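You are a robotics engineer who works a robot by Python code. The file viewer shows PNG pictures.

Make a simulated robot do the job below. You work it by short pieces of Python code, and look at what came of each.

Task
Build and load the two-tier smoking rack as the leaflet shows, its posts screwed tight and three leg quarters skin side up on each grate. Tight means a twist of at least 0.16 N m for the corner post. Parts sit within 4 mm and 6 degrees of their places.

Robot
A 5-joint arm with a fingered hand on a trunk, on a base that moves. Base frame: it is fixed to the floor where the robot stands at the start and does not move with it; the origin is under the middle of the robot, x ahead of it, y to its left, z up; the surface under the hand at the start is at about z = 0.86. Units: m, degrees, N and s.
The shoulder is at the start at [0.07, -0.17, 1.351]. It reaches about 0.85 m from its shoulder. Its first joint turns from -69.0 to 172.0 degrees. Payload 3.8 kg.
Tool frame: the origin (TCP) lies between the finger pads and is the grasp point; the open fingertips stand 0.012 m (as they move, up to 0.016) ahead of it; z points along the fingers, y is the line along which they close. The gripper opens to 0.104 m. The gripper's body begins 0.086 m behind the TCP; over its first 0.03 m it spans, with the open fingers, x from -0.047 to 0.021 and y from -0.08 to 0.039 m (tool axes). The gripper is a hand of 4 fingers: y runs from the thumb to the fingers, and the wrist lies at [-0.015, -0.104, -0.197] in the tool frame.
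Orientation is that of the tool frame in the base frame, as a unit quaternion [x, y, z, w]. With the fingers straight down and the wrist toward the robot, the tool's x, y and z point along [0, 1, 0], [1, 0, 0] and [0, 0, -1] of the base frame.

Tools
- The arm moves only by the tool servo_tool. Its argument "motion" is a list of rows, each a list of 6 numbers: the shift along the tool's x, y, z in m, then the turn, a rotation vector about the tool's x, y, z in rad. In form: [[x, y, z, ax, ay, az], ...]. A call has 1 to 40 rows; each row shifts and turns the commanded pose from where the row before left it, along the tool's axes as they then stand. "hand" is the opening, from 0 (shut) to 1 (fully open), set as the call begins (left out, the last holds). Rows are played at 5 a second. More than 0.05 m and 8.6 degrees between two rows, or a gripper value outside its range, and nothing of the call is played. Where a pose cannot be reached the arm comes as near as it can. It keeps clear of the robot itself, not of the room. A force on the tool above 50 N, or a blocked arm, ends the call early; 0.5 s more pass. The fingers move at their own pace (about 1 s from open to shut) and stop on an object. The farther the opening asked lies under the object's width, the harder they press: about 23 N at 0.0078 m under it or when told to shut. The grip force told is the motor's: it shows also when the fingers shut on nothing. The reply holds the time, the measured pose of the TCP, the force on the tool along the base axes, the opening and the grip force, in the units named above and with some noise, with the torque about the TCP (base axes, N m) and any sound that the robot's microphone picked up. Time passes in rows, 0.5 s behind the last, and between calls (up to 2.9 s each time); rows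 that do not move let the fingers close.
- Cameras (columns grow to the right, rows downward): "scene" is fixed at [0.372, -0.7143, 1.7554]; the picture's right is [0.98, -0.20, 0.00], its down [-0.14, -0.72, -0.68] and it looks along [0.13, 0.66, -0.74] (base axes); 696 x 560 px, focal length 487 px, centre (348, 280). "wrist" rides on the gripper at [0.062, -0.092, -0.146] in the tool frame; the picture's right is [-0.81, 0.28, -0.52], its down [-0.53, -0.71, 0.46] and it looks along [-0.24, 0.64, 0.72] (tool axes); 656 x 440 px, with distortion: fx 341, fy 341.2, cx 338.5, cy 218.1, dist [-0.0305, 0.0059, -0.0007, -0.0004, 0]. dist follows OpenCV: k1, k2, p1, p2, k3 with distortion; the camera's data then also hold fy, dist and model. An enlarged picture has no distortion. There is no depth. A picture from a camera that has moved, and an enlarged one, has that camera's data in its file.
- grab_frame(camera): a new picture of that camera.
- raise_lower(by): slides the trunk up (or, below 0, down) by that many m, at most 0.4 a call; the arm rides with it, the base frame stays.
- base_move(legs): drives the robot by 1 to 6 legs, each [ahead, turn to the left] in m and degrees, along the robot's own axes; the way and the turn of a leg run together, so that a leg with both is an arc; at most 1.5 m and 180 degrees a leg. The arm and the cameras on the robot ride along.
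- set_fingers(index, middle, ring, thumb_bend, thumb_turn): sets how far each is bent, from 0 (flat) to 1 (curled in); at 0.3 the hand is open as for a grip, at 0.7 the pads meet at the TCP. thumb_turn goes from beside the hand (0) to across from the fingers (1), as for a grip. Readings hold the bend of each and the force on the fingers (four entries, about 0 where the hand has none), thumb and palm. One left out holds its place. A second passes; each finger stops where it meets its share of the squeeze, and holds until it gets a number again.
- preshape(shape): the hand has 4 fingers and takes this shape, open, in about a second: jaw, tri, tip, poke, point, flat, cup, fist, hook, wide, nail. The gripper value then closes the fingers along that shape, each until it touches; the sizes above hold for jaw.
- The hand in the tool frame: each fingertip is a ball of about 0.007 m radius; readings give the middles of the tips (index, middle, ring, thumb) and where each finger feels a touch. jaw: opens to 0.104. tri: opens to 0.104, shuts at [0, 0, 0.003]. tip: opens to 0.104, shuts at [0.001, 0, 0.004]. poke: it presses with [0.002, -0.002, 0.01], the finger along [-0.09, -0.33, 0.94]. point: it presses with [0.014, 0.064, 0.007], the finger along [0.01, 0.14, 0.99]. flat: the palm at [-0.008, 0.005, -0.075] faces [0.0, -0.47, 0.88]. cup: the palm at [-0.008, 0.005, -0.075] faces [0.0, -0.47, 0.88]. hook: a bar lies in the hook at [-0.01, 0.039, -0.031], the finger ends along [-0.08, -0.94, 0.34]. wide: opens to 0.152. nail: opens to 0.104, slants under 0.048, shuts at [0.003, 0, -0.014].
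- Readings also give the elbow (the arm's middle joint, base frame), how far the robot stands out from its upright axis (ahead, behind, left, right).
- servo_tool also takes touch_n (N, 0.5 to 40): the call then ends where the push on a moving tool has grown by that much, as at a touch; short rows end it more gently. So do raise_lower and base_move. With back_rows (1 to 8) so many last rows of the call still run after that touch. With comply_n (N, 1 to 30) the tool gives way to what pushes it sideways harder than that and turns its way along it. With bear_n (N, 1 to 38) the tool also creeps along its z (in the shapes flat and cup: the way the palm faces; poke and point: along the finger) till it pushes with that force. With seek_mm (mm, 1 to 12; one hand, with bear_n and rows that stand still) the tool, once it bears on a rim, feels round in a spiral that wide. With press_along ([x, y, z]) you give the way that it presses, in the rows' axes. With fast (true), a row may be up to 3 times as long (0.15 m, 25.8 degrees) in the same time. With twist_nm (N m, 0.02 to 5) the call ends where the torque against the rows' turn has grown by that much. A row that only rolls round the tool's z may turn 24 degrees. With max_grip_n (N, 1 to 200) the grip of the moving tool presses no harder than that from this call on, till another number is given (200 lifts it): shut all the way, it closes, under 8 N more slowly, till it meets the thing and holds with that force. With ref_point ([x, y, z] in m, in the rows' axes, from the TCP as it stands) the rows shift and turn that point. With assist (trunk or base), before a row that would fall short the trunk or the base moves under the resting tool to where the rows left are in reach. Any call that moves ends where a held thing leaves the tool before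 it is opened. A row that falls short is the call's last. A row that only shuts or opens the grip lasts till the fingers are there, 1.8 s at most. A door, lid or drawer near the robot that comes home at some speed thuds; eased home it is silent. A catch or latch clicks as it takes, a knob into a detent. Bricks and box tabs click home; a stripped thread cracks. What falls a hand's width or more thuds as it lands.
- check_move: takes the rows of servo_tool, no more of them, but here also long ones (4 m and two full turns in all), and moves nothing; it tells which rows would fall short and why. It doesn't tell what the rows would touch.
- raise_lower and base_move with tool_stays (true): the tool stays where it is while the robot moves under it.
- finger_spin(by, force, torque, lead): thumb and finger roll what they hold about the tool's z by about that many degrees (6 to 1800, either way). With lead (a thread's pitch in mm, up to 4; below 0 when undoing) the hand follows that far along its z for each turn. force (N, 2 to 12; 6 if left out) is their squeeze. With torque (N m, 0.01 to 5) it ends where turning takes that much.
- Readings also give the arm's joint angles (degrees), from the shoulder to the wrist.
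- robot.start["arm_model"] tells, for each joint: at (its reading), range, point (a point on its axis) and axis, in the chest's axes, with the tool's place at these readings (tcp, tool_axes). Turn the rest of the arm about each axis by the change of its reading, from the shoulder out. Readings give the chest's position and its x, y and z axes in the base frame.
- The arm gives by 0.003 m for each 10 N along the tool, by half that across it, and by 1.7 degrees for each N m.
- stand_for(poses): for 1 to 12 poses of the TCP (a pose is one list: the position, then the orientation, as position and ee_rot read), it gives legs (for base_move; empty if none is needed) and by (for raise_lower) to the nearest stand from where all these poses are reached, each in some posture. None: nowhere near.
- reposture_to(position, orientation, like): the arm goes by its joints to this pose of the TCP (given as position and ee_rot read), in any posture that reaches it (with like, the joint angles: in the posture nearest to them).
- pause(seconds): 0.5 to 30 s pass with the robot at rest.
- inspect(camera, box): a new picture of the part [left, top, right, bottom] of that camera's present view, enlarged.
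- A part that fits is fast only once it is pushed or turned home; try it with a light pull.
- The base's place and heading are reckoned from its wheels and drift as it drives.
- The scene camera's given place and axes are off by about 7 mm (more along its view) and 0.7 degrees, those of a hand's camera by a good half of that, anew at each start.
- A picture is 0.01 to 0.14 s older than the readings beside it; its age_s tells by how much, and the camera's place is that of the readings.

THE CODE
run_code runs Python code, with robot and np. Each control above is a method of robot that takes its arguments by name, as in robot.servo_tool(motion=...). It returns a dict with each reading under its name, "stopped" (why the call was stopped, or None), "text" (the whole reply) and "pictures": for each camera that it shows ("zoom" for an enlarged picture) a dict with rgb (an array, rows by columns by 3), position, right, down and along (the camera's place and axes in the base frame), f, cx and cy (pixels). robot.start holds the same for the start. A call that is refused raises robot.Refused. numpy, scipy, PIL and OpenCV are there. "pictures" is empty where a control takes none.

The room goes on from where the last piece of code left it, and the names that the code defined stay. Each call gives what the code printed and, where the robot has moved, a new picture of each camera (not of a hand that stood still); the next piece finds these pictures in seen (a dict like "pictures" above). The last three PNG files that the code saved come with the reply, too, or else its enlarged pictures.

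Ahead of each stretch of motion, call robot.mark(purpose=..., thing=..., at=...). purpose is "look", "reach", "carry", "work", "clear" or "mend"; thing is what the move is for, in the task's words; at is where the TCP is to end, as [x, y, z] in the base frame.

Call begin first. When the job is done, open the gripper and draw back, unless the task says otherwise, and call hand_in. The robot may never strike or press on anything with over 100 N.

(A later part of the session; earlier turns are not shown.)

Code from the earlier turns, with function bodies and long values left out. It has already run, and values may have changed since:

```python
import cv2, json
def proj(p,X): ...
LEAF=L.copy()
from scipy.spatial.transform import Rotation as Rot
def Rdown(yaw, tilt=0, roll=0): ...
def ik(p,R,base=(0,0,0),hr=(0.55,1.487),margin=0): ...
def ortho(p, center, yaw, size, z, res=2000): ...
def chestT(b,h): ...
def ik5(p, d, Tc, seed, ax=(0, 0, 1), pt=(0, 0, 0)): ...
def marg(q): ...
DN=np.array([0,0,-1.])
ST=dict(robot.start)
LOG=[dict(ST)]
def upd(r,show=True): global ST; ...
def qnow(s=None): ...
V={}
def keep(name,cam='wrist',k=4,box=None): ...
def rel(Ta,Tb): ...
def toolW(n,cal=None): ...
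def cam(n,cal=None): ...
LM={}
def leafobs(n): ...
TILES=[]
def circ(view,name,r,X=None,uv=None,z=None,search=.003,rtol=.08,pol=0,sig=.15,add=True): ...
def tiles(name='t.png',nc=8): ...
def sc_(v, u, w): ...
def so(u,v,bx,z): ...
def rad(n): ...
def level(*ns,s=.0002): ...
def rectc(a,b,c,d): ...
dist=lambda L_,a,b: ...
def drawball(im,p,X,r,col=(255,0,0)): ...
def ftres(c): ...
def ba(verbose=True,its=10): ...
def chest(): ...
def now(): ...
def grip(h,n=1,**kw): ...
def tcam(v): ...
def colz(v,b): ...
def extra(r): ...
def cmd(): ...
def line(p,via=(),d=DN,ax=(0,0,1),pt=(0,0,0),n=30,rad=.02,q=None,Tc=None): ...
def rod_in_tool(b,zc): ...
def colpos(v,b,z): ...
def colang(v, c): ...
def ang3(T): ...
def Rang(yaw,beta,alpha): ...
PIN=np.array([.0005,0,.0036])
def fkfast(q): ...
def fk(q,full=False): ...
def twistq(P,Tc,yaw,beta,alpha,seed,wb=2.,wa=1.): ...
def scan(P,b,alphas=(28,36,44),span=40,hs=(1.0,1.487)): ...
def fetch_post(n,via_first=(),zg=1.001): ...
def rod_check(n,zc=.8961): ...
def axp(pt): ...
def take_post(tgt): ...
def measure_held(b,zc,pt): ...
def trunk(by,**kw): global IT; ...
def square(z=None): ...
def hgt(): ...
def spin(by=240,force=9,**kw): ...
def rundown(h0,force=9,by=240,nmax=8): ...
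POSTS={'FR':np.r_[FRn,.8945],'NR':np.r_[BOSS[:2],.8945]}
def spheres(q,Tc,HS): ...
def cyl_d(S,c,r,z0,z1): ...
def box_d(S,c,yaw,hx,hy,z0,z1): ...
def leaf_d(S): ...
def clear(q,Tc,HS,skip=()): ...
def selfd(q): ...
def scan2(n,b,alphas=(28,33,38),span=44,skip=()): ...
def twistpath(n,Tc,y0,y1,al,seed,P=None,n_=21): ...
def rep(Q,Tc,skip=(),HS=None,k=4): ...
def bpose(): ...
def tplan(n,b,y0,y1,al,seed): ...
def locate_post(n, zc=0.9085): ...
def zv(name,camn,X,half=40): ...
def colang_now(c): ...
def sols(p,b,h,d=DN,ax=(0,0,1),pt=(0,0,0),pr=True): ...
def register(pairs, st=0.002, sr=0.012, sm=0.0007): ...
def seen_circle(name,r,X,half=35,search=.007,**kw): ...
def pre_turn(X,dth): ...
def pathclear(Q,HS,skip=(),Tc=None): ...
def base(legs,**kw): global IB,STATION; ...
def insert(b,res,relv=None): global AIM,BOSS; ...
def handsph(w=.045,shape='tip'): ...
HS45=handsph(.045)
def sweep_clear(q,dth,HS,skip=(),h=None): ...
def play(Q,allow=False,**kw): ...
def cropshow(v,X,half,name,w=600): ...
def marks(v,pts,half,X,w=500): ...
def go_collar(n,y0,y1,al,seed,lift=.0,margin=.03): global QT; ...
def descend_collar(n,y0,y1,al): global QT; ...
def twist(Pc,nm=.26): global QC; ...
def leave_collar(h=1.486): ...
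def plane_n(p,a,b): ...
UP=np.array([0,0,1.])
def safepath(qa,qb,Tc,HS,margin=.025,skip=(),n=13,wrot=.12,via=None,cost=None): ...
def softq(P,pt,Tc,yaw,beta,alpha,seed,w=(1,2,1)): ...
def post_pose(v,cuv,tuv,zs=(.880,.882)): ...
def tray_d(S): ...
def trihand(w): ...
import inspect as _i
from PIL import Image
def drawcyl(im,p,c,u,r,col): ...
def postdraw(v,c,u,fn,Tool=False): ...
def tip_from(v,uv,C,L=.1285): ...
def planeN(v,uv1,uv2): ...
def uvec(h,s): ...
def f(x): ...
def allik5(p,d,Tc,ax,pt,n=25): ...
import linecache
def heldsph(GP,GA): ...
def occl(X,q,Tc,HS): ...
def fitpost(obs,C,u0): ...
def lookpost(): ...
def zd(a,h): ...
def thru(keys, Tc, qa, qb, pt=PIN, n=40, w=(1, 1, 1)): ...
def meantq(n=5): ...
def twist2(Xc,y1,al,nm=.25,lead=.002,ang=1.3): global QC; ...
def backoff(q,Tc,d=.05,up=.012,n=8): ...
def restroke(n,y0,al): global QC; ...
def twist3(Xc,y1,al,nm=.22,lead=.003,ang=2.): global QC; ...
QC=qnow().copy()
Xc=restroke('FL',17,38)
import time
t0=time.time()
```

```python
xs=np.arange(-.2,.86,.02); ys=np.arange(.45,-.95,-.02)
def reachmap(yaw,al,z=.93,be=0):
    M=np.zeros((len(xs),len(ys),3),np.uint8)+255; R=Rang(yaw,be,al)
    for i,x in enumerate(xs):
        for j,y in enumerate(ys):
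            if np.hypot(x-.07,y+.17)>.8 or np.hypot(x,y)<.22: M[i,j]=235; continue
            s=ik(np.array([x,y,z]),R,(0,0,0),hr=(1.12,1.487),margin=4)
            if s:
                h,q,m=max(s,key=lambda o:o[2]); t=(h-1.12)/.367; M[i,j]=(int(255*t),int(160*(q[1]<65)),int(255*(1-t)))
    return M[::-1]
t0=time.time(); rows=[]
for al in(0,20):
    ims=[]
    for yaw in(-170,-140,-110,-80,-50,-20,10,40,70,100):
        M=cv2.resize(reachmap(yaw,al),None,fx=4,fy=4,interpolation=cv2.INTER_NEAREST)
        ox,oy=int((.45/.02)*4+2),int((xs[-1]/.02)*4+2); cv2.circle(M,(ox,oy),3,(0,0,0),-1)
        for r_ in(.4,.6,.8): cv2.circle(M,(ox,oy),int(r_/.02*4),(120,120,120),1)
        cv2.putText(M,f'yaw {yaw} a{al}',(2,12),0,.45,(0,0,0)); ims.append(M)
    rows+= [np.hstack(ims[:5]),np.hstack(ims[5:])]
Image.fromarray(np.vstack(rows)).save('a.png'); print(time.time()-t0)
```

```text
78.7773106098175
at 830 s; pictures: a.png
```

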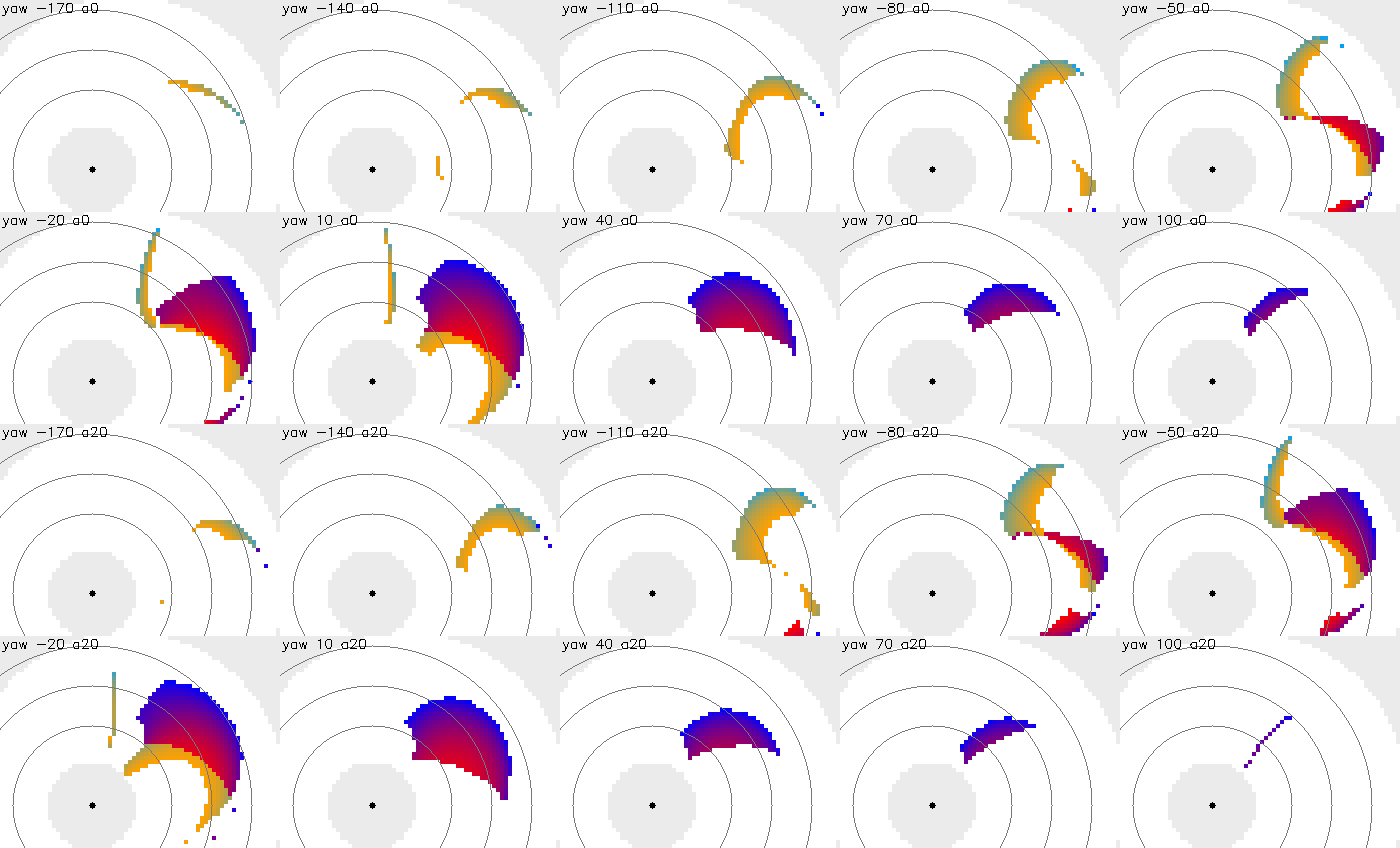

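```python
p=keep('sa','scene',2); pc=cam('sa'); im=p['rgb'].copy(); b=bpose(); Tb=chestT(b,0)
def poly(im,p,P,col,closed=True):
    uv=proj(p,np.array(P)); cv2.polylines(im,[np.round(uv*16).astype(np.int32)],closed,col,1,cv2.LINE_AA,4)
for z,col in((.3,(255,255,0)),(.86,(0,255,0)),(1.0,(255,0,0))):
    poly(im,pc,[(Tb@[x,y,z,1])[:3] for x,y in((.1,.1),(.1,-.1),(-.1,-.1),(-.1,.1))],col)
poly(im,pc,[(Tb@[0,0,z,1])[:3] for z in(0,1.3)],(0,255,255),False)
poly(im,pc,[(Tb@[.3*np.cos(t),.3*np.sin(t),.25,1])[:3] for t in np.linspace(0,6.28,60)],(0,255,255))
Image.fromarray(np.clip((im[:,:800]/255.)**.7*255,0,255).astype(np.uint8)).save('a.png'); print(ST['stands out'], b)
print(set(tuple(L['stands out']) for L in LOG[::9]))
```

```text
[0.459, 0.272, 0.309, 0.549] (np.float64(-0.14072567004199651), np.float64(-0.0006180956007787869), np.float64(78.95745894411287))
{(0.656, 0.272, 0.309, 0.309), (0.658, 0.272, 0.309, 0.309), (0.461, 0.272, 0.309, 0.569), (0.315, 0.272, 0.309, 0.575), (0.272, 0.272, 0.309, 0.551), (0.634, 0.272, 0.309, 0.309), (0.431, 0.272, 0.309, 0.309), (0.466, 0.272, 0.309, 0.568), (0.426, 0.272, 0.309, 0.571), (0.635, 0.272, 0.309, 0.309), (0.432, 0.272, 0.309, 0.309), (0.426, 0.272, 0.309, 0.381), (0.58, 0.272, 0.309, 0.463), (0.358, 0.272, 0.309, 0.576), (0.373, 0.272, 0.309, 0.569), (0.56, 0.272, 0.309, 0.66), (0.406, 0.272, 0.309, 0.391), (0.459, 0.272, 0.309, 0.549), (0.41, 0.272, 0.309, 0.556)}
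at 830 s; pictures: a.png
```

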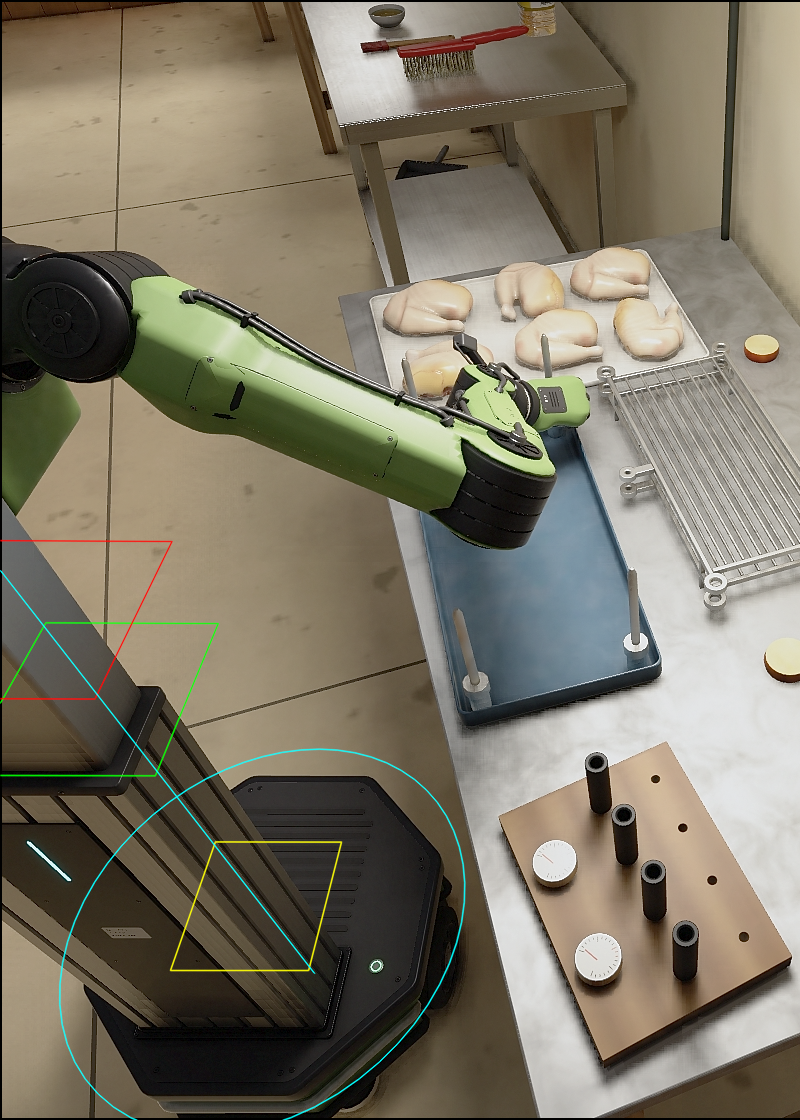

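```python
TC=np.mean([POSTS[k] for k in POSTS],0); TY=np.degrees(np.arctan2(*( (POSTS['FR']+POSTS['FL']-POSTS['NR']-POSTS['NL'])[[1,0]]))); TY2=np.degrees(np.arctan2(*((POSTS['NL']+POSTS['FL']-POSTS['NR']-POSTS['FR'])[[1,0]])))-90; print(TC,TY,TY2)
TY=TY2
def tray(x,y,z): return np.r_[TC[:2]+Rot.from_euler('z',TY,degrees=True).apply([x,y,0])[:2],z]
print(LM['ap1'],LM['ap2'],tray(0,.09,0),tray(0,-.09,0))
SEEDS=[[10,0,100,-70,0],[10,30,80,-70,50],[-10,50,70,-70,100],[-50,120,110,-25,130],[-40,80,110,-30,100],[-40,70,70,-60,150],[-50,100,80,40,60],[-30,40,110,-80,90],[-55,70,60,20,40]]
def sols2(p,Tc,ax=(0,0,-1),pt=PIN,d=UP):
    out=[]
    for seed in SEEDS:
        q,e=ik5(np.array(p,float),d,Tc,np.array(seed,float),ax,pt); q=(q+180)%360-180
        if e<1e-5 and marg(q)>4 and not any(np.abs(q-o).max()<1 for o in out): out.append(q)
    return out
HSa=handsph(.072,'jaw')
for th in(79,60):
  for h in(1.45,1.37,1.30):
    Tc=chestT((b[0],b[1],th),h)
    for nm,X in(('ap2',np.r_[LM['ap2'][:2],.870]),('AR',tray(0,-.09,.874))):
        for q in sols2(X,Tc): print(th,h,nm,q.round(0),round(marg(q)),'yaw',round(ang3(Tc@fk(q))[0]),clear(q,Tc,HSa,('table','tray')))
```

```text
[0.3356 0.122  0.8945] 6.740788904531253 6.827595355970445
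[0.7288 0.4773 0.8763] [ 0.6161 -0.1036  0.8763] [0.3249 0.2113 0.    ] [0.3463 0.0326 0.    ]
79 1.45 AR [-45.  42. 105. -77. 129.] 21 yaw -23 (0.0561, 'cFR')
79 1.45 AR [-60.  57.  81.  20.  44.] 6 yaw 95 (0.0049, 'pNR')
79 1.37 ap2 [-47.  62.  30.  30.  98.] 19 yaw 33 (-0.0069, 'leaf')
79 1.3 ap2 [-49.  66.  18.  57.  84.] 16 yaw 56 (-0.0058, 'leaf')
60 1.45 AR [-39.  42. 102. -35.  60.] 27 yaw 35 (0.0166, 'pNR')
60 1.45 AR [  -6.   25.   88. -110.  137.] 5 yaw -80 (0.0574, 'cNR')
60 1.37 ap2 [ 39.  48.   9. -70. 106.] 7 yaw -84 (0.015, 'grates')
60 1.37 AR [-59.  79. 104.   1.  58.] 7 yaw 85 (0.0098, 'pNR')
60 1.3 ap2 [-54.  85.  58.  19. 103.] 12 yaw 39 (-0.0075, 'leaf')
60 1.3 ap2 [ 46.  52.  11. -87. 114.] 9 yaw -102 (0.0118, 'leaf')
at 830 s; pictures: none, as the robot has not moved
```

```python
HSa=handsph(.072,'tip')
def axa(al): return np.array([np.sin(np.radians(al)),0,-np.cos(np.radians(al))])
for al in(25,38):
  for h in(1.487,1.42,1.36,1.30):
    Tc=chestT(b,h)
    for nm,X in(('ap2',np.r_[LM['ap2'][:2],.870]),('AR',tray(0,-.09,.874))):
        for q in sols2(X,Tc,axa(al)): print(al,h,nm,q.round(0),round(marg(q)),'yaw',round(ang3(Tc@fk(q))[0]),clear(q,Tc,HSa,('table','tray')),clear(q,Tc,HSa[2:]))
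```

```text
25 1.487 AR [-48.  44.  63.  29.  80.] 18 yaw 52 (0.0242, 'pNR') (0.0164, 'tray')
25 1.42 ap2 [-28.  51.  14.  25. 130.] 12 yaw -13 (0.0048, 'leaf') (0.0048, 'leaf')
25 1.42 ap2 [-46.  56.  47. -14. 161.] 11 yaw -36 (-0.002, 'pFR') (-0.002, 'pFR')
25 1.42 AR [-59.  59.  71.  38.  77.] 7 yaw 73 (-0.0111, 'pFR') (-0.0111, 'pFR')
25 1.36 ap2 [-34.  56.  11.  44. 124.] 9 yaw 5 (-0.0008, 'leaf') (-0.0008, 'leaf')
25 1.3 ap2 [-39.  61.   6.  59. 121.] 4 yaw 17 (-0.0022, 'leaf') (-0.0022, 'leaf')
38 1.487 AR [-41.  40.  50.  44.  90.] 25 yaw 42 (0.0162, 'pNR') (0.0137, 'tray')
38 1.487 AR [ -14.   25.   74. -105. -160.] 10 yaw -112 (0.0599, 'cNR') (0.0137, 'tray')
38 1.42 AR [-53.  52.  61.  48.  90.] 13 yaw 59 (-0.0044, 'pFR') (-0.0044, 'pFR')
38 1.36 AR [-62.  66.  66.  58.  86.] 4 yaw 80 (-0.0356, 'pFR') (-0.0356, 'pFR')
at 830 s; pictures: none, as the robot has not moved
```

```python
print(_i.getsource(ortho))
ims=[]
for v in['w15','s2']:
    o=ortho(cam(v),(.385,.60),0,(.52,.36),.885,.0005); o=o[0] if isinstance(o,tuple) else o; ims.append(o); print(o.shape)
Image.fromarray(np.hstack(ims) if ims[0].shape[0]>ims[0].shape[1] else np.vstack(ims)).save('a.png')
```

```text
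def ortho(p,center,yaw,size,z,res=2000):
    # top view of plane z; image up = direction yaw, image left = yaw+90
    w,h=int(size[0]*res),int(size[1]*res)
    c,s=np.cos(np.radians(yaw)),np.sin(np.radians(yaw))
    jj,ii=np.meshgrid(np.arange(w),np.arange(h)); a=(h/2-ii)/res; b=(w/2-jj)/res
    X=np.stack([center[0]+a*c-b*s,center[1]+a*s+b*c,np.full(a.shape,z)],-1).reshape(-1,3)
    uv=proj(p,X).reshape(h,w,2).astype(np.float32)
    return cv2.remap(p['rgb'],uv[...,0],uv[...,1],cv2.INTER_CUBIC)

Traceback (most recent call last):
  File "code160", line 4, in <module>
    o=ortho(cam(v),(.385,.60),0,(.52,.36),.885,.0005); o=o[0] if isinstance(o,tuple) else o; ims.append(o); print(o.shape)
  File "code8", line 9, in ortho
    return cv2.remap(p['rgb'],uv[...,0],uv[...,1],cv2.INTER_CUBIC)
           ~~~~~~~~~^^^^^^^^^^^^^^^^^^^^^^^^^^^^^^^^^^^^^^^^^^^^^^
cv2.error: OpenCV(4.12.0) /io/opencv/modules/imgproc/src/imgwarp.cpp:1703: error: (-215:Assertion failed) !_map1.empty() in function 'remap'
at 830 s; pictures: none, as the robot has not moved
```

```python
def gridded(v,center,size,z,res=2000,yaw=0,g=.05):
    o=ortho(cam(v),center,yaw,size,z,res).copy(); h,w=o.shape[:2]
    if yaw==0:
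        for x in np.arange(-1,1.5,g):
            i=int(round(h/2-(x-center[0])*res))
            if 0<=i<h: o[i,::4]=(0,120,255); cv2.putText(o,'%.2f'%x,(0,i-2),0,.4,(0,0,255))
            j=int(round(w/2-(x-center[1])*res))
            if 0<=j<w: o[::4,j]=(0,120,255); cv2.putText(o,'%.2f'%x,(j+2,12),0,.4,(0,0,255))
    return o
Image.fromarray(np.hstack([gridded(v,(.385,.60),(.38,.54),.885) for v in['w15','s2']])).save('a.png')
```

```text
at 830 s; pictures: a.png
```

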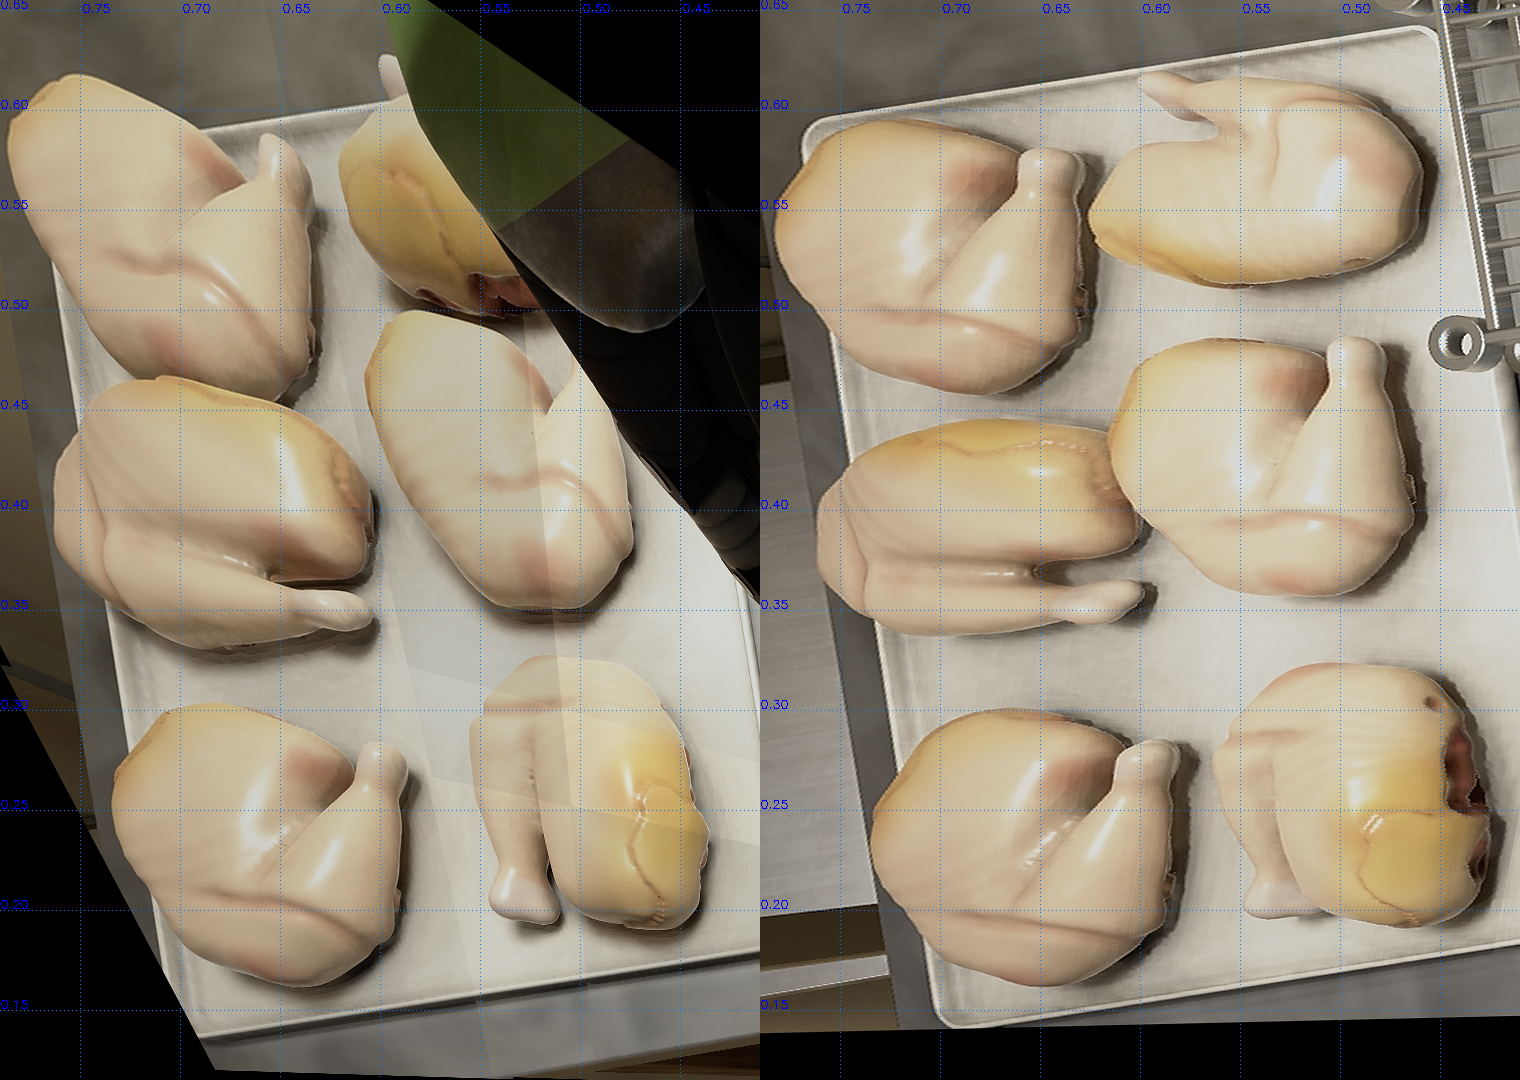

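```python
CH={'c1':(.232,.645,190),'c2':(.39,.675,95),'c3':(.528,.685,190),'c4':(.258,.49,0),'c5':(.422,.523,190),'c6':(.56,.532,-85)}
GC=np.mean([LM[k] for k in('g1','g2','g3','g4')],0); print(GC)
def fam(X,R,B,dz=0.,ths=range(-30,136,4),mg=8,hmin=1.15):
    out=[]
    for th in ths:
        for h,q,m in ik(np.array(X),R,(B[0],B[1],th),hr=(hmin,1.487-dz),margin=mg): out.append((th,h,q,m))
    return out
def summ(o):
    if not o: return '-'
    lo=[x for x in o if x[2][1]<65]; hi=[x for x in o if x[2][1]>=65]
    return ' '.join(f'{n}{z[0][0]}..{z[-1][0]}(m{max(x[3] for x in z):.0f})' for n,z in(('L',lo),('H',hi)) if z)
t0=time.time()
for B in[(-.08,.33),(-.05,.2),(-.12,.22),(-.11,.45),(-.17,.33)]:
    print('B',B)
    print('  grate pick',summ(fam(np.r_[GC[:2],.905],Rdown(9.6),B,.15)),'| place',summ(fam(tray(0,0,.905),Rdown(TY),B,.15)))
    for s in(90,-90):
        print('  place',s,[summ(fam(tray(0,y,.935),Rdown(TY+s),B,.03)) for y in(.124,0,-.124)],'upper',[summ(fam(tray(0,y,1.025),Rdown(TY+s),B,.03)) for y in(.124,0,-.124)])
        print('     pick',{k:summ(fam([x,y,.882],Rdown(a+s),B,.06)) for k,(x,y,a) in CH.items()})
print(time.time()-t0)
```

```text
[0.6016 0.2083 0.9162]
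B (-0.08, 0.33)
  grate pick L-6..-6(m14) | place H22..22(m11)
  place 90 ['H18..26(m15)', 'H6..10(m13)', 'H-2..2(m11)'] upper ['H18..26(m15)', 'H6..10(m13)', 'H-2..2(m11)']
     pick {'c1': '-', 'c2': '-', 'c3': 'L86..90(m11)', 'c4': 'L82..82(m9)', 'c5': '-', 'c6': 'L54..62(m51)'}
  place -90 ['-', '-', 'L18..18(m14)'] upper ['-', '-', '-']
     pick {'c1': 'L98..102(m14) H86..94(m12)', 'c2': 'L82..90(m29)', 'c3': 'L114..122(m18) H74..134(m18)', 'c4': '-', 'c5': 'H54..86(m22)', 'c6': '-'}
B (-0.05, 0.2)
  grate pick - | place -
  place 90 ['H46..46(m8)', 'H18..26(m14)', 'H6..10(m14)'] upper ['H46..46(m8)', 'H18..26(m14)', 'H6..10(m14)']
     pick {'c1': '-', 'c2': '-', 'c3': '-', 'c4': 'L94..98(m17) H90..90(m9)', 'c5': '-', 'c6': 'L70..78(m47)'}
  place -90 ['-', '-', '-'] upper ['-', '-', '-']
     pick {'c1': 'L118..118(m18) H90..114(m16)', 'c2': 'L94..102(m32)', 'c3': 'L126..130(m18) H90..122(m16)', 'c4': '-', 'c5': 'H66..98(m20)', 'c6': '-'}
B (-0.12, 0.22)
  grate pick - | place -
  place 90 ['H30..46(m17)', 'H18..30(m18)', 'H10..18(m16)'] upper ['H30..46(m17)', 'H18..30(m18)', 'H10..18(m16)']
     pick {'c1': '-', 'c2': '-', 'c3': '-', 'c4': 'L90..94(m15) H70..86(m13)', 'c5': '-', 'c6': 'L66..74(m51)'}
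  place -90 ['-', '-', '-'] upper ['-', '-', '-']
     pick {'c1': 'H82..110(m17)', 'c2': 'L86..94(m36)', 'c3': 'H94..118(m14)', 'c4': '-', 'c5': 'H66..102(m21)', 'c6': '-'}
B (-0.11, 0.45)
  grate pick H94..94(m12) | place H-6..10(m17)
  place 90 ['H6..14(m16)', 'H2..6(m14)', '-'] upper ['H6..14(m16)', 'H-2..6(m14)', 'H-2..-2(m13)']
     pick {'c1': '-', 'c2': '-', 'c3': 'L74..78(m21)', 'c4': '-', 'c5': '-', 'c6': 'L34..42(m45)'}
  place -90 ['-', 'L18..18(m13)', 'L2..6(m24)'] upper ['-', '-', 'L2..2(m12)']
     pick {'c1': 'H74..74(m9)', 'c2': 'L66..82(m38)', 'c3': 'L102..110(m17) H66..126(m17)', 'c4': '-', 'c5': 'H42..58(m22)', 'c6': '-'}
B (-0.17, 0.33)
  grate pick H102..106(m13) | place L-18..-18(m8) H14..26(m10)
  place 90 ['H22..34(m17)', 'H14..22(m17)', 'H10..14(m14)'] upper ['H22..34(m17)', 'H14..22(m17)', 'H6..14(m14)']
     pick {'c1': '-', 'c2': '-', 'c3': '-', 'c4': 'L82..82(m10) H50..78(m15)', 'c5': 'L70..70(m10)', 'c6': 'L50..58(m50)'}
  place -90 ['-', '-', 'L18..22(m21)'] upper ['-', '-', '-']
     pick {'c1': 'H70..98(m19)', 'c2': 'L74..82(m39)', 'c3': 'H86..106(m14)', 'c4': '-', 'c5': 'H58..94(m19)', 'c6': '-'}
7.745697736740112
at 830 s; pictures: none, as the robot has not moved
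```

```python
HSa=handsph(.068,'tip'); res=[]
t0=time.time()
for th in(10,20,30,40,50):
  for al in(0,18,32):
    for h in(1.42,1.35,1.28):
        Tc=chestT((b[0],b[1],th),h)
        s1=[(q,clear(q,Tc,HSa,('table','tray'))) for q in sols2(np.r_[LM['ap2'][:2],.870],Tc,axa(al))]; s1=[s for s in s1 if s[1][0]>.008]
        if not s1: continue
        s2=[(q,clear(q,Tc,HSa,('table','tray'))) for q in sols2(tray(0,-.09,.874),Tc,axa(al))]; s2=[s for s in s2 if s[1][0]>.012]
        print(th,al,h,[(q.round(0).astype(int).tolist(),round(ang3(Tc@fk(q))[0]),c) for q,c in s1],'||',[(q.round(0).astype(int).tolist(),round(ang3(Tc@fk(q))[0]),c) for q,c in s2])
print(time.time()-t0)
```

```text
10 18 1.35 [([43, 7, 38, -41, 36], -23, (0.0104, 'leaf'))] || []
10 32 1.35 [([36, 8, 46, -36, 54], -35, (0.0096, 'pFR'))] || []
20 18 1.42 [([42, 15, 22, -26, 46], -26, (0.0122, 'leaf'))] || [([-7, 0, 99, -52, 28], -2, (0.0156, 'pNR'))]
50 0 1.42 [([22, 40, 38, -58, 81], -46, (0.0193, 'leaf'))] || [([-27, 32, 109, -54, 52], 20, (0.028, 'pNR'))]
50 0 1.35 [([27, 42, 45, -82, 95], -68, (0.0184, 'grates'))] || [([-27, 37, 123, -73, 64], 10, (0.0266, 'pNR'))]
9.34624981880188
at 830 s; pictures: none, as the robot has not moved
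```

```python
HSa=trihand(.072); AP2=np.r_[LM['ap2'][:2],.8695]; AR=tray(0,-.09,.874)
for th,h in((50,1.40),(53,1.40),(47,1.40),(50,1.385)):
    Tc=chestT((b[0],b[1],th),h); qp=ik5(AP2,DN,Tc,np.array([24,40,40,-65,85.]),pt=PIN)[0]; qr=ik5(AR,DN,Tc,np.array([-27,33,112,-60,55.]),pt=PIN)[0]
    print(th,h,qp.round(0),round(ang3(Tc@fk(qp))[0]),clear(qp,Tc,HSa,('table',)),qr.round(0),round(ang3(Tc@fk(qr))[0]),clear(qr,Tc,HSa,('table','tray')))
Tc=chestT((b[0],b[1],50),1.40); qp=ik5(AP2,DN,Tc,np.array([24,40,40,-65,85.]),pt=PIN)[0]
for dz in(.06,.1,.14,.18):
    qh=line(AP2+[0,0,dz],pt=PIN,q=qp,Tc=Tc)[-1]; print(dz,qh.round(0),round(ang3(Tc@fk(qh))[0]),clear(qh,Tc,HSa),sweep_clear(qh,50-b[2],HSa,h=1.40))
```

```text
50 1.4 [ 22.  40.  41. -66.  85.] -52 (0.0216, 'leaf') [-27.  34. 114. -59.  55.] 18 (0.0267, 'pNR')
53 1.4 [ 26.  42.  33. -68.  94.] -63 (0.0178, 'grates') [-31.  38. 114. -56.  61.] 20 (0.0254, 'pNR')
47 1.4 [ 21.  39.  46. -62.  76.] -42 (0.0131, 'pFR') [-24.  30. 113. -60.  49.] 18 (0.0281, 'pNR')
50 1.385 [ 23.  41.  43. -71.  89.] -57 (0.0198, 'grates') [-27.  35. 117. -62.  58.] 16 (0.0261, 'pNR')
0.06 [ 28.  42.  45. -85.  96.] -70 (0.0353, 'grates') (0.0051, 'grates')
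0.1 [ 31.  44.  46. -94. 100.] -79 (0.0597, 'grates') (0.0451, 'grates')
0.14 [  35.   46.   48. -102.  103.] -86 (0.0942, 'grates') (0.0752, 'leaf')
0.18 [  37.   47.   52. -109.  103.] -89 (0.1151, 'leaf') (0.0967, 'leaf')
at 830 s; pictures: none, as the robot has not moved
```

```python
qh=line(AP2+[0,0,.13],pt=PIN,q=qp,Tc=Tc)[-1]; Tc79=chestT(b,1.40)
Qa=backoff(QC,Tc79,.035,.03); Qb=safepath(Qa[-1],qh,Tc79,HS45,margin=.035,n=15); Q=np.vstack([Qa,Qb[1:]]); rep(Q,Tc79,k=6)
assert pathclear(Q,HS45,(),Tc79)[0]>.012
robot.mark(purpose='clear',thing='corner post',at=[.40,.31,1.03])
grip(.45,1); trunk(1.40-chest()[2,3]); Q[0]=QC
robot.mark(purpose='reach',thing='apple slice',at=(AP2+[0,0,.004]).tolist())
play(Q)
base([[0,(50-bpose()[2])/1.019]])
```

```text
path clearance (0.0277, 'pFL') margin 8
   [-30.  64. 111. -48. 135.] [0.398 0.342 1.005] [ 7.8  0.2 39.3] 33 (0.0166, 'pFL')
   [-45.  86. 119. -58. 162.] [0.401 0.313 1.031] [ 3.   1.3 34.7] 10 (0.025, 'pFL')
   [-42.  79. 120. -67. 155.] [0.412 0.29  1.027] [-3.2  4.8 32.8] 17 (0.0369, 'pFL')
   [-34.  69. 118. -74. 145.] [0.429 0.278 1.019] [-9.7  6.9 31.2] 26 (0.043, 'pFL')
   [-24.  60. 113. -81. 135.] [0.457 0.279 1.013] [-17.7   8.5  29.5] 31 (0.0432, 'pFL')
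   [-13.  54. 105. -88. 127.] [0.485 0.283 1.009] [-26.3   8.9  26.2] 27 (0.0454, 'pFL')
   [ -2.  49.  95. -95. 120.] [0.506 0.285 1.005] [-34.    8.3  20.8] 20 (0.0529, 'pFL')
   [   8.   47.   84. -100.  114.] [0.526 0.284 1.001] [-40.7   7.1  14.4] 15 (0.065, 'pFL')
   [  19.   45.   70. -102.  108.] [0.548 0.281 1.001] [-47.1   5.2   8.1] 13 (0.0701, 'grates')
   [  30.   45.   54. -101.  104.] [0.568 0.277 1.003] [-53.4   1.6   2.2] 14 (0.0737, 'grates')
t 831.8 stop None p [0.4079, 0.3267, 0.906] yaw 5.8 zax [-0.06   0.63  -0.774] F [0.3, 0.2, 0.0] Tq [0.02, -0.02, 0.01] w 0.0478 g 0.1 q [-29.4, 63.4, 0.0, 111.1, 0.0, -48.7, 134.8] chest [-0.1403, 0.0001, 1.3013]
    [0.1, 0.0, 0.0, 0.2, 0.0, 0.0] [[-0.0001, 0.0296, 0.0041], [-0.0088, -0.0042, -0.0472], [-0.0247, -0.0073, -0.0563], [-0.0003, -0.0321, 0.0032]] ['mean force: [-0.05, 0.12, 0.45]']
t 833.6 stop None p [0.4079, 0.326, 1.0035] yaw 5.8 zax [-0.063  0.63  -0.774] F [-0.1, 0.5, -0.2] Tq [0.02, -0.03, 0.02] w 0.0478 g 0.0 q [-29.5, 63.4, 0.0, 111.1, 0.0, -48.6, 134.8] chest [-0.1382, -0.0007, 1.3995]
   trunk []
t 837.0 stop None p [0.5781, 0.2521, 1.0024] yaw -57.8 zax [-0.002 -0.001 -1.   ] F [0.3, 0.5, 0.8] Tq [0.02, 0.03, 0.02] w 0.0478 g 0.0 q [34.1, 45.3, 0.0, 47.5, 0.0, -100.8, 102.5] chest [-0.1385, -0.0011, 1.3995]
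   rows 15 now [0.5716 0.2733 1.0031] err [  0.7  -2.3   0.6   1.7   1.1 -12.8] []
t 839.1 stop None p [0.6157, -0.1113, 1.0025] yaw -85.4 zax [ 0.    -0.002 -1.   ] F [-0.4, -0.3, -1.0] Tq [-0.01, 0.0, 0.02] w 0.0478 g 0.1 q [33.9, 45.3, 0.0, 47.8, 0.0, -100.9, 102.5] chest [-0.14, -0.0017, 1.4007]
   base [-0.1405 -0.002  50.7384] []
at 839 s; pictures: scene, wrist
```

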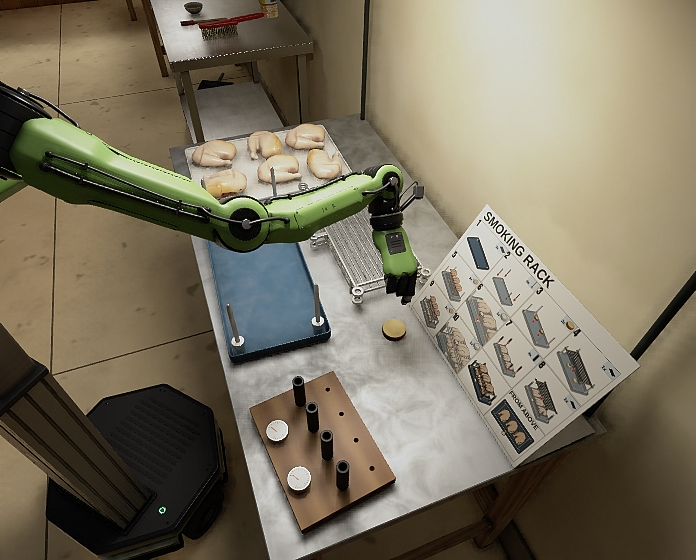

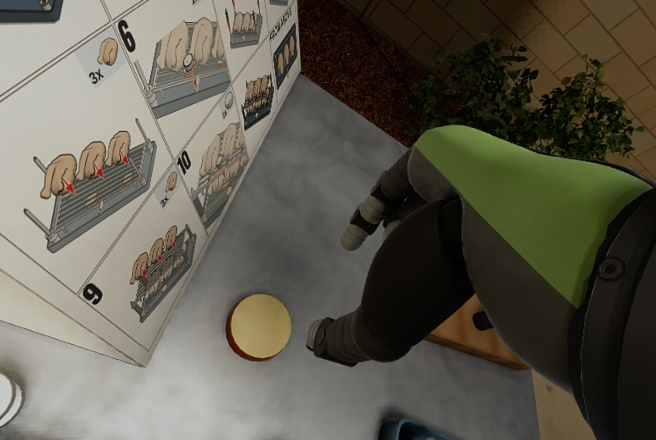

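```python
TILES.clear()
cw=seen_circle('ap2',.026,LM['ap2'],half=50,search=.012,rtol=.12); print(cw,LM['ap2']); Image.fromarray(V['wt']['rgb']).save('b.png')
for n in('NR','FR','FL'):
    zv('s8','scene',np.r_[POSTS[n][:2],.9085]); c=circ('s8','held',.0133,X=np.r_[POSTS[n][:2],.9085],add=False,search=.004); print(n,(c-POSTS[n])[:2])
zv('s8','scene',LM['ap2']); c=circ('s8','ap2',.026,X=LM['ap2'],add=False,search=.004,rtol=.12); print(c)
tiles()
p=keep('wa','wrist',2); pc=cam('wa'); im=p['rgb'].copy(); poly(im,pc,[[.664,-.046,.861],[.753,-.447,.861]],(255,0,0),False); Image.fromarray(im).save('a.png')
```

```text
[ 0.616  -0.1016  0.8763] [ 0.6161 -0.1036  0.8763]
NR [-0.0004 -0.0001]
FR [-0.0004 -0.0002]
FL [-0.0007  0.0041]
[ 0.6162 -0.1036  0.8763]
at 839 s; pictures: b.png, t.png, a.png
```

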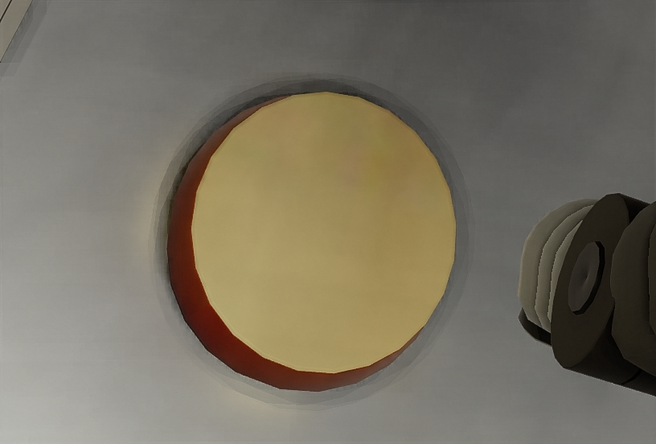

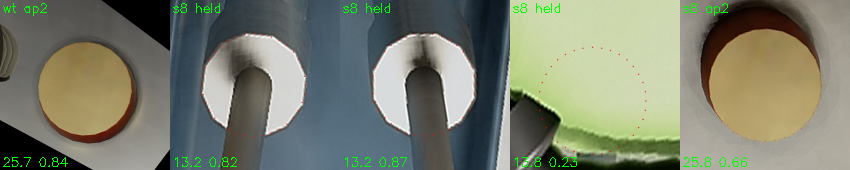

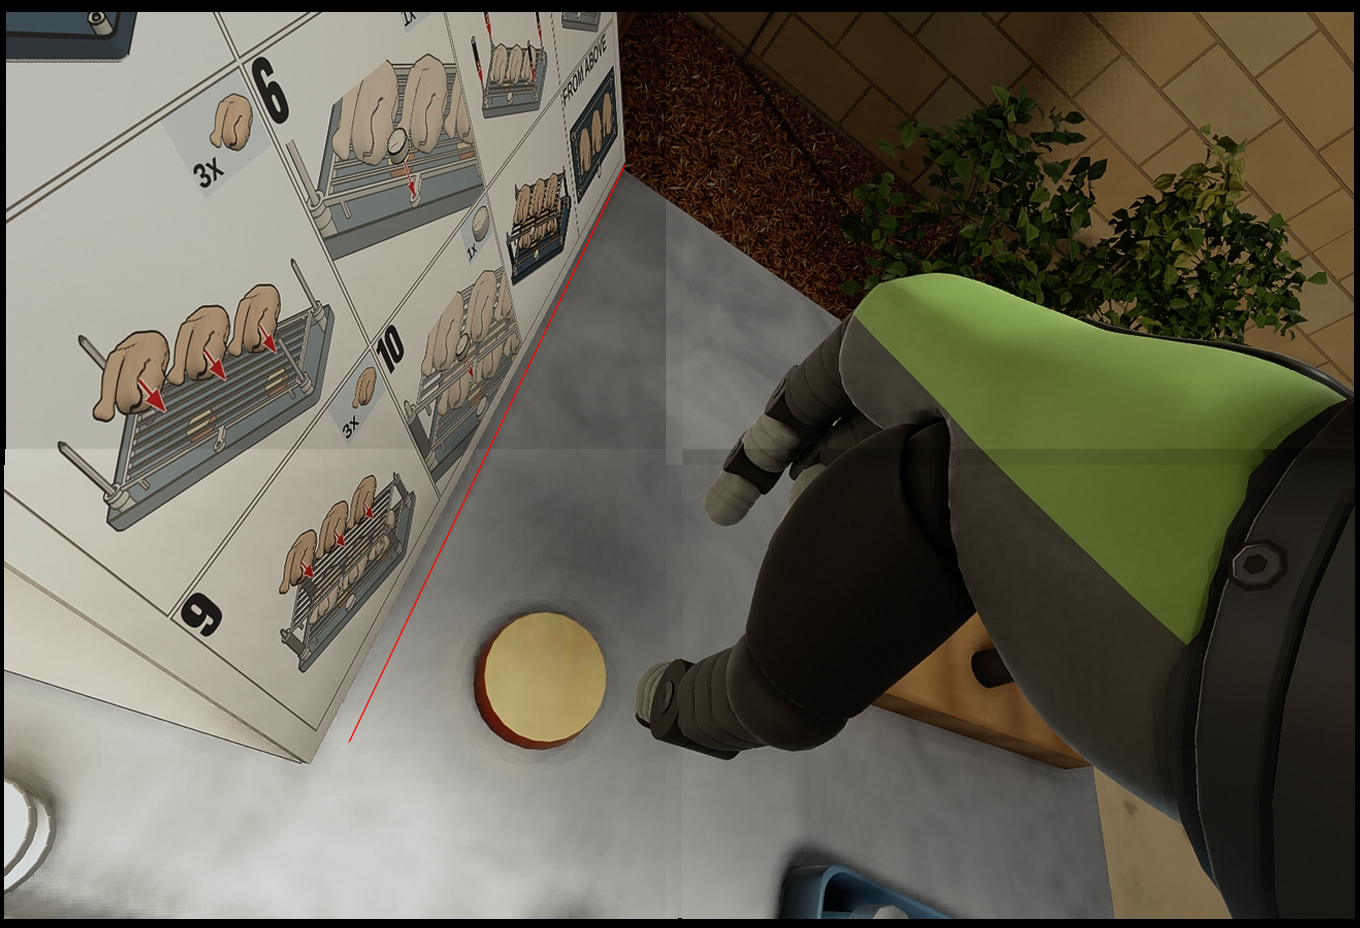

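```python
register([(LM['ap2'],cw)])
AP2=np.r_[LM['ap2'][:2],.8708]; PTRI=np.array([0,0,.0035])
Q=line(AP2,via=[AP2+[0,0,.06]],pt=PTRI); print(pathclear(Q,HSa,('table',)),Q[-1],ang3(chest()@fk(Q[-1])))
robot.mark(purpose='reach',thing='apple slice',at=(AP2+[0,0,.004]).tolist())
upd(robot.preshape(shape='tri')); print(ST['fingertips'])
play(Q,hand=.68,free=False,hold=1)
cw=seen_circle('ap2',.0257,LM['ap2'],half=75,search=.005,rtol=.05); print((np.linalg.inv(toolW('wt'))@np.r_[cw,1])[:3],ST['fingertips']); tiles(); Image.fromarray(V['wt']['rgb']).save('a.png')
zv('s8','scene',LM['ap2']); Image.fromarray(V['s8']['rgb']).save('b.png')
```

```text
registered [ 0.32 -0.13 -0.14] res [array([-0.,  0.])] base [-0.1401 -0.0021 50.6027]
(0.0201, 'grates') [ 22.708   40.7019  40.3277 -67.1902  87.2553] (np.float64(-54.34937544289878), np.float64(2.0955279453267108e-14), np.float64(2.257091672036294e-14))
t 840.0 stop None p [0.6158, -0.1109, 1.0025] yaw -85.4 zax [ 0.    -0.004 -1.   ] F [-0.4, 0.1, 0.0] Tq [0.01, -0.02, 0.01] w 0.0951 g 0.1 q [33.9, 45.3, 0.0, 47.7, 0.0, -100.8, 102.5] chest [-0.1402, -0.0005, 1.3997]
[[0.0068, 0.0564, 0.0035], [-0.009, 0.0533, 0.0049], [-0.0247, -0.0073, -0.0563], [0.0015, -0.0591, 0.0017]]
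t 842.5 stop None p [0.6132, -0.1152, 0.8741] yaw -55.8 zax [-0.006 -0.002 -1.   ] F [0.4, 1.0, 0.0] Tq [0.0, 0.03, -0.03] w 0.0728 g 0.1 q [22.6, 40.7, 0.0, 40.5, 0.0, -67.8, 87.5] chest [-0.1403, -0.0007, 1.3997]
   rows 7 now [ 0.6141 -0.1037  0.8741] err [ 2.2  0.1 -0.1  0.1  5.3 -8.1] []
[ 0.002   0.0001 -0.0022] [[0.009, 0.042, 0.0037], [-0.0092, 0.0419, 0.0042], [-0.0246, -0.007, -0.055], [-0.0004, -0.0426, 0.0042]]
at 843 s; pictures: scene, wrist, t.png, a.png, b.png
```

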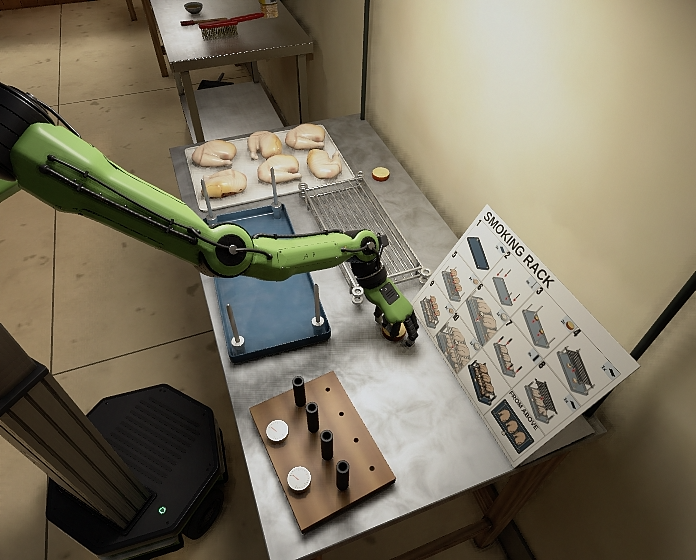

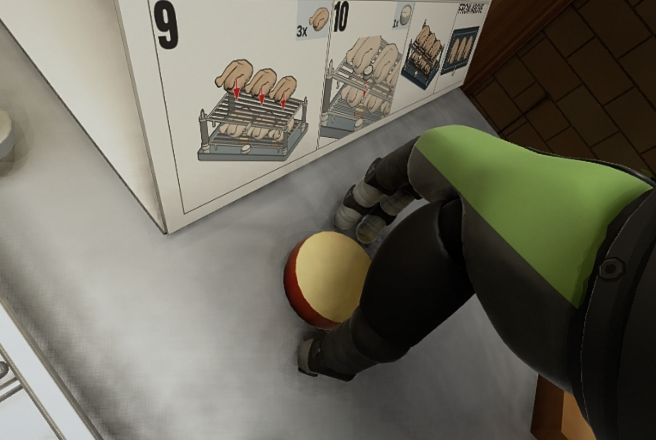

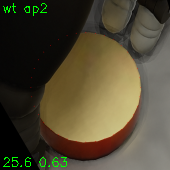

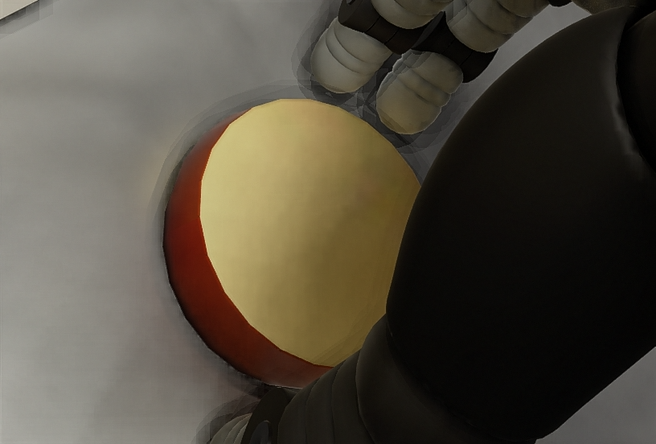

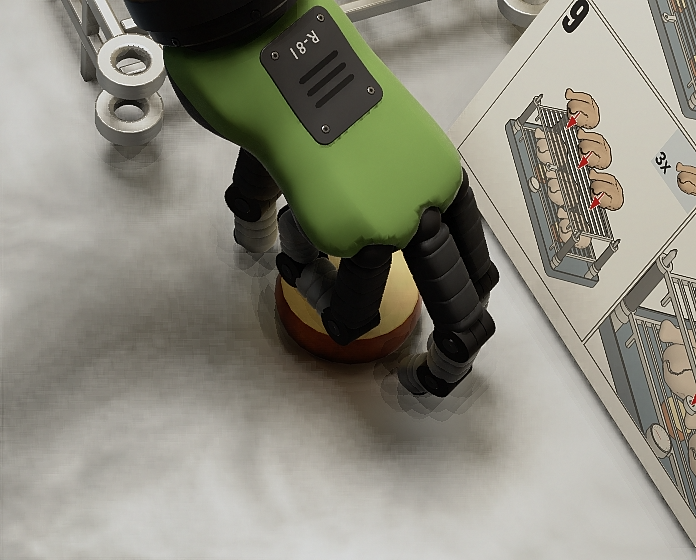

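```python
grip(0,4,max_grip_n=8)
def discsph(c,r,t,n=10): return np.array([[c[0]+(r-t)*np.cos(a),c[1]+(r-t)*np.sin(a),c[2],t] for a in np.linspace(0,2*np.pi,n,endpoint=False)]+[[*c,t]])
cw=seen_circle('ap2',.0257,LM['ap2'],half=75,search=.005,rtol=.05); ca=(np.linalg.inv(toolW('wt'))@np.r_[cw,1])[:3]; print(ca); tiles()
HSap=np.vstack([trihand(.055),discsph(ca+[0,0,.0077],.028,.008)]); Tc=chest()
def level(w=.25): return lambda T,s: w*T[:2,2]
def carry(p_lift,p_hover,p_end,seed,HS,pt,margin=.025,Tc=None,q=None,ax=(0,0,1),d=DN,lw=.25,n=15,via=None,skip=()):
    Tc=chest() if Tc is None else Tc; q=QC if q is None else q
    Qa=line(p_lift,pt=pt,q=q,Tc=Tc,ax=ax,d=d,n=8); qe,e=ik5(p_end,d,Tc,np.array(seed,float),ax,pt); assert e<1e-4
    Qc=line(p_hover,pt=pt,q=qe,Tc=Tc,ax=ax,d=d,n=10)[::-1]
    Qb=safepath(Qa[-1],Qc[0],Tc,HS,margin=margin,n=n,cost=lambda T,s:lw*(T[:3,:3]@np.array(ax,float))[:2],via=via,skip=skip)
    return smooth(np.vstack([Qa,Qb[1:],Qc[1:]]),Tc)
def smooth(Q,Tc,sig=.012):
    from scipy.ndimage import gaussian_filter1d
    Ts=[Tc@fk(q) for q in Q]; s=np.r_[0,np.cumsum([np.linalg.norm(rel(a,b_)*[1,1,1,.12,.12,.12]) for a,b_ in zip(Ts,Ts[1:])])]
    t=np.linspace(0,s[-1],max(30,int(s[-1]/.003))); Qd=np.stack([np.interp(t,s,Q[:,j]) for j in range(5)],1); k=len(t)-1
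    Qp=np.vstack([2*Qd[0]-Qd[:0:-1],Qd,2*Qd[-1]-Qd[-2::-1]]); Qs=gaussian_filter1d(Qp,sig/(t[1]-t[0]),axis=0)[k:2*k+1]
    return Qs[np.unique(np.linspace(0,k,70).astype(int))]
P0=(cmd()@np.r_[ca,1])[:3]; AR=tray(0,-.09,.8763+.004)
qm=ik5(np.array([.47,-.01,1.07]),DN,Tc,np.array([0,37,90,-80,70.]),pt=ca)[0]
Q=carry(P0+[0,0,.05],AR+[0,0,.06],AR+[0,0,.012],[-27,34,114,-59,55],HSap,ca,via=qm); rep(Q,Tc,HS=HSap,k=5); print(pathclear(Q[8:-8],HSap))
```

```text
t 844.9 stop None p [0.6133, -0.115, 0.8742] yaw -55.9 zax [-0.006 -0.002 -1.   ] F [0.3, 0.1, 0.6] Tq [-0.01, 0.03, -0.02] w 0.0475 g 8.2 q [22.6, 40.7, 0.0, 40.5, 0.0, -67.9, 87.6] chest [-0.1403, -0.0005, 1.3997]
    [4.0, 3.5, 0.1, 0.0, 7.6, 0.0] [[0.009, 0.0303, 0.0039], [-0.0088, 0.0291, 0.0032], [-0.0247, -0.0065, -0.0649], [-0.0009, -0.0339, 0.0026]] ['mean force: [-0.09, -0.18, 0.17]', 'touch: [[0.0078, 0.0255, 0.004], [-0.006, 0.0241, 0.0035], -, [-0.0006, -0.0288, 0.0031]]']
[ 0.0015 -0.0022 -0.0021]
   path clearance (0.0234, 'grates') margin 14
   [ 23.  41.  40. -67.  87.] [ 0.616 -0.103  0.874] [-54.3   0.   -0. ] 38 (-0.0004, 'table')
   [ 25.  42.  42. -76.  93.] [ 0.616 -0.102  0.901] [-63.4  -0.   -0. ] 39 (0.0268, 'table')
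   [ 26.  42.  47. -85.  96.] [ 0.612 -0.095  0.929] [-69.3   0.3  -0.1] 30 (0.0318, 'grates')
   [ 23.  42.  57. -92.  96.] [ 0.6   -0.072  0.947] [-67.    1.1  -0.3] 23 (0.0238, 'grates')
   [ 19.  41.  68. -98.  96.] [ 0.578 -0.047  0.958] [-62.6   1.6  -0.5] 17 (0.0269, 'grates')
   [  14.   40.   77. -100.   95.] [ 0.554 -0.027  0.96 ] [-57.3   1.6  -0.5] 15 (0.0285, 'grates')
   [   9.   39.   86. -101.   93.] [ 0.526 -0.009  0.956] [-50.5   1.3  -0.4] 14 (0.0253, 'grates')
   [   4.   38.   94. -100.   91.] [0.5   0.003 0.951] [-43.3   0.9  -0.2] 15 (0.0244, 'grates')
   [ -2.  38. 102. -97.  87.] [0.47  0.012 0.947] [-34.7   0.6  -0. ] 18 (0.0332, 'pFR')
   [ -8.  38. 108. -94.  84.] [0.443 0.017 0.944] [-26.    0.5  -0. ] 21 (0.034, 'pFR')
   [-14.  38. 115. -90.  80.] [0.414 0.022 0.941] [-16.    0.4  -0.1] 25 (0.0414, 'pFR')
   [-19.  38. 119. -85.  75.] [0.387 0.026 0.939] [-6.7  0.2 -0.2] 25 (0.0481, 'tray')
   [-25.  39. 123. -79.  70.] [0.359 0.03  0.937] [ 3.2  0.  -0.1] 21 (0.0585, 'tray')
   [-27.  38. 121. -70.  65.] [0.349 0.032 0.918] [10.8 -0.  -0. ] 23 (0.0395, 'tray')
(0.0232, 'grates')
at 845 s; pictures: scene, wrist, t.png
```

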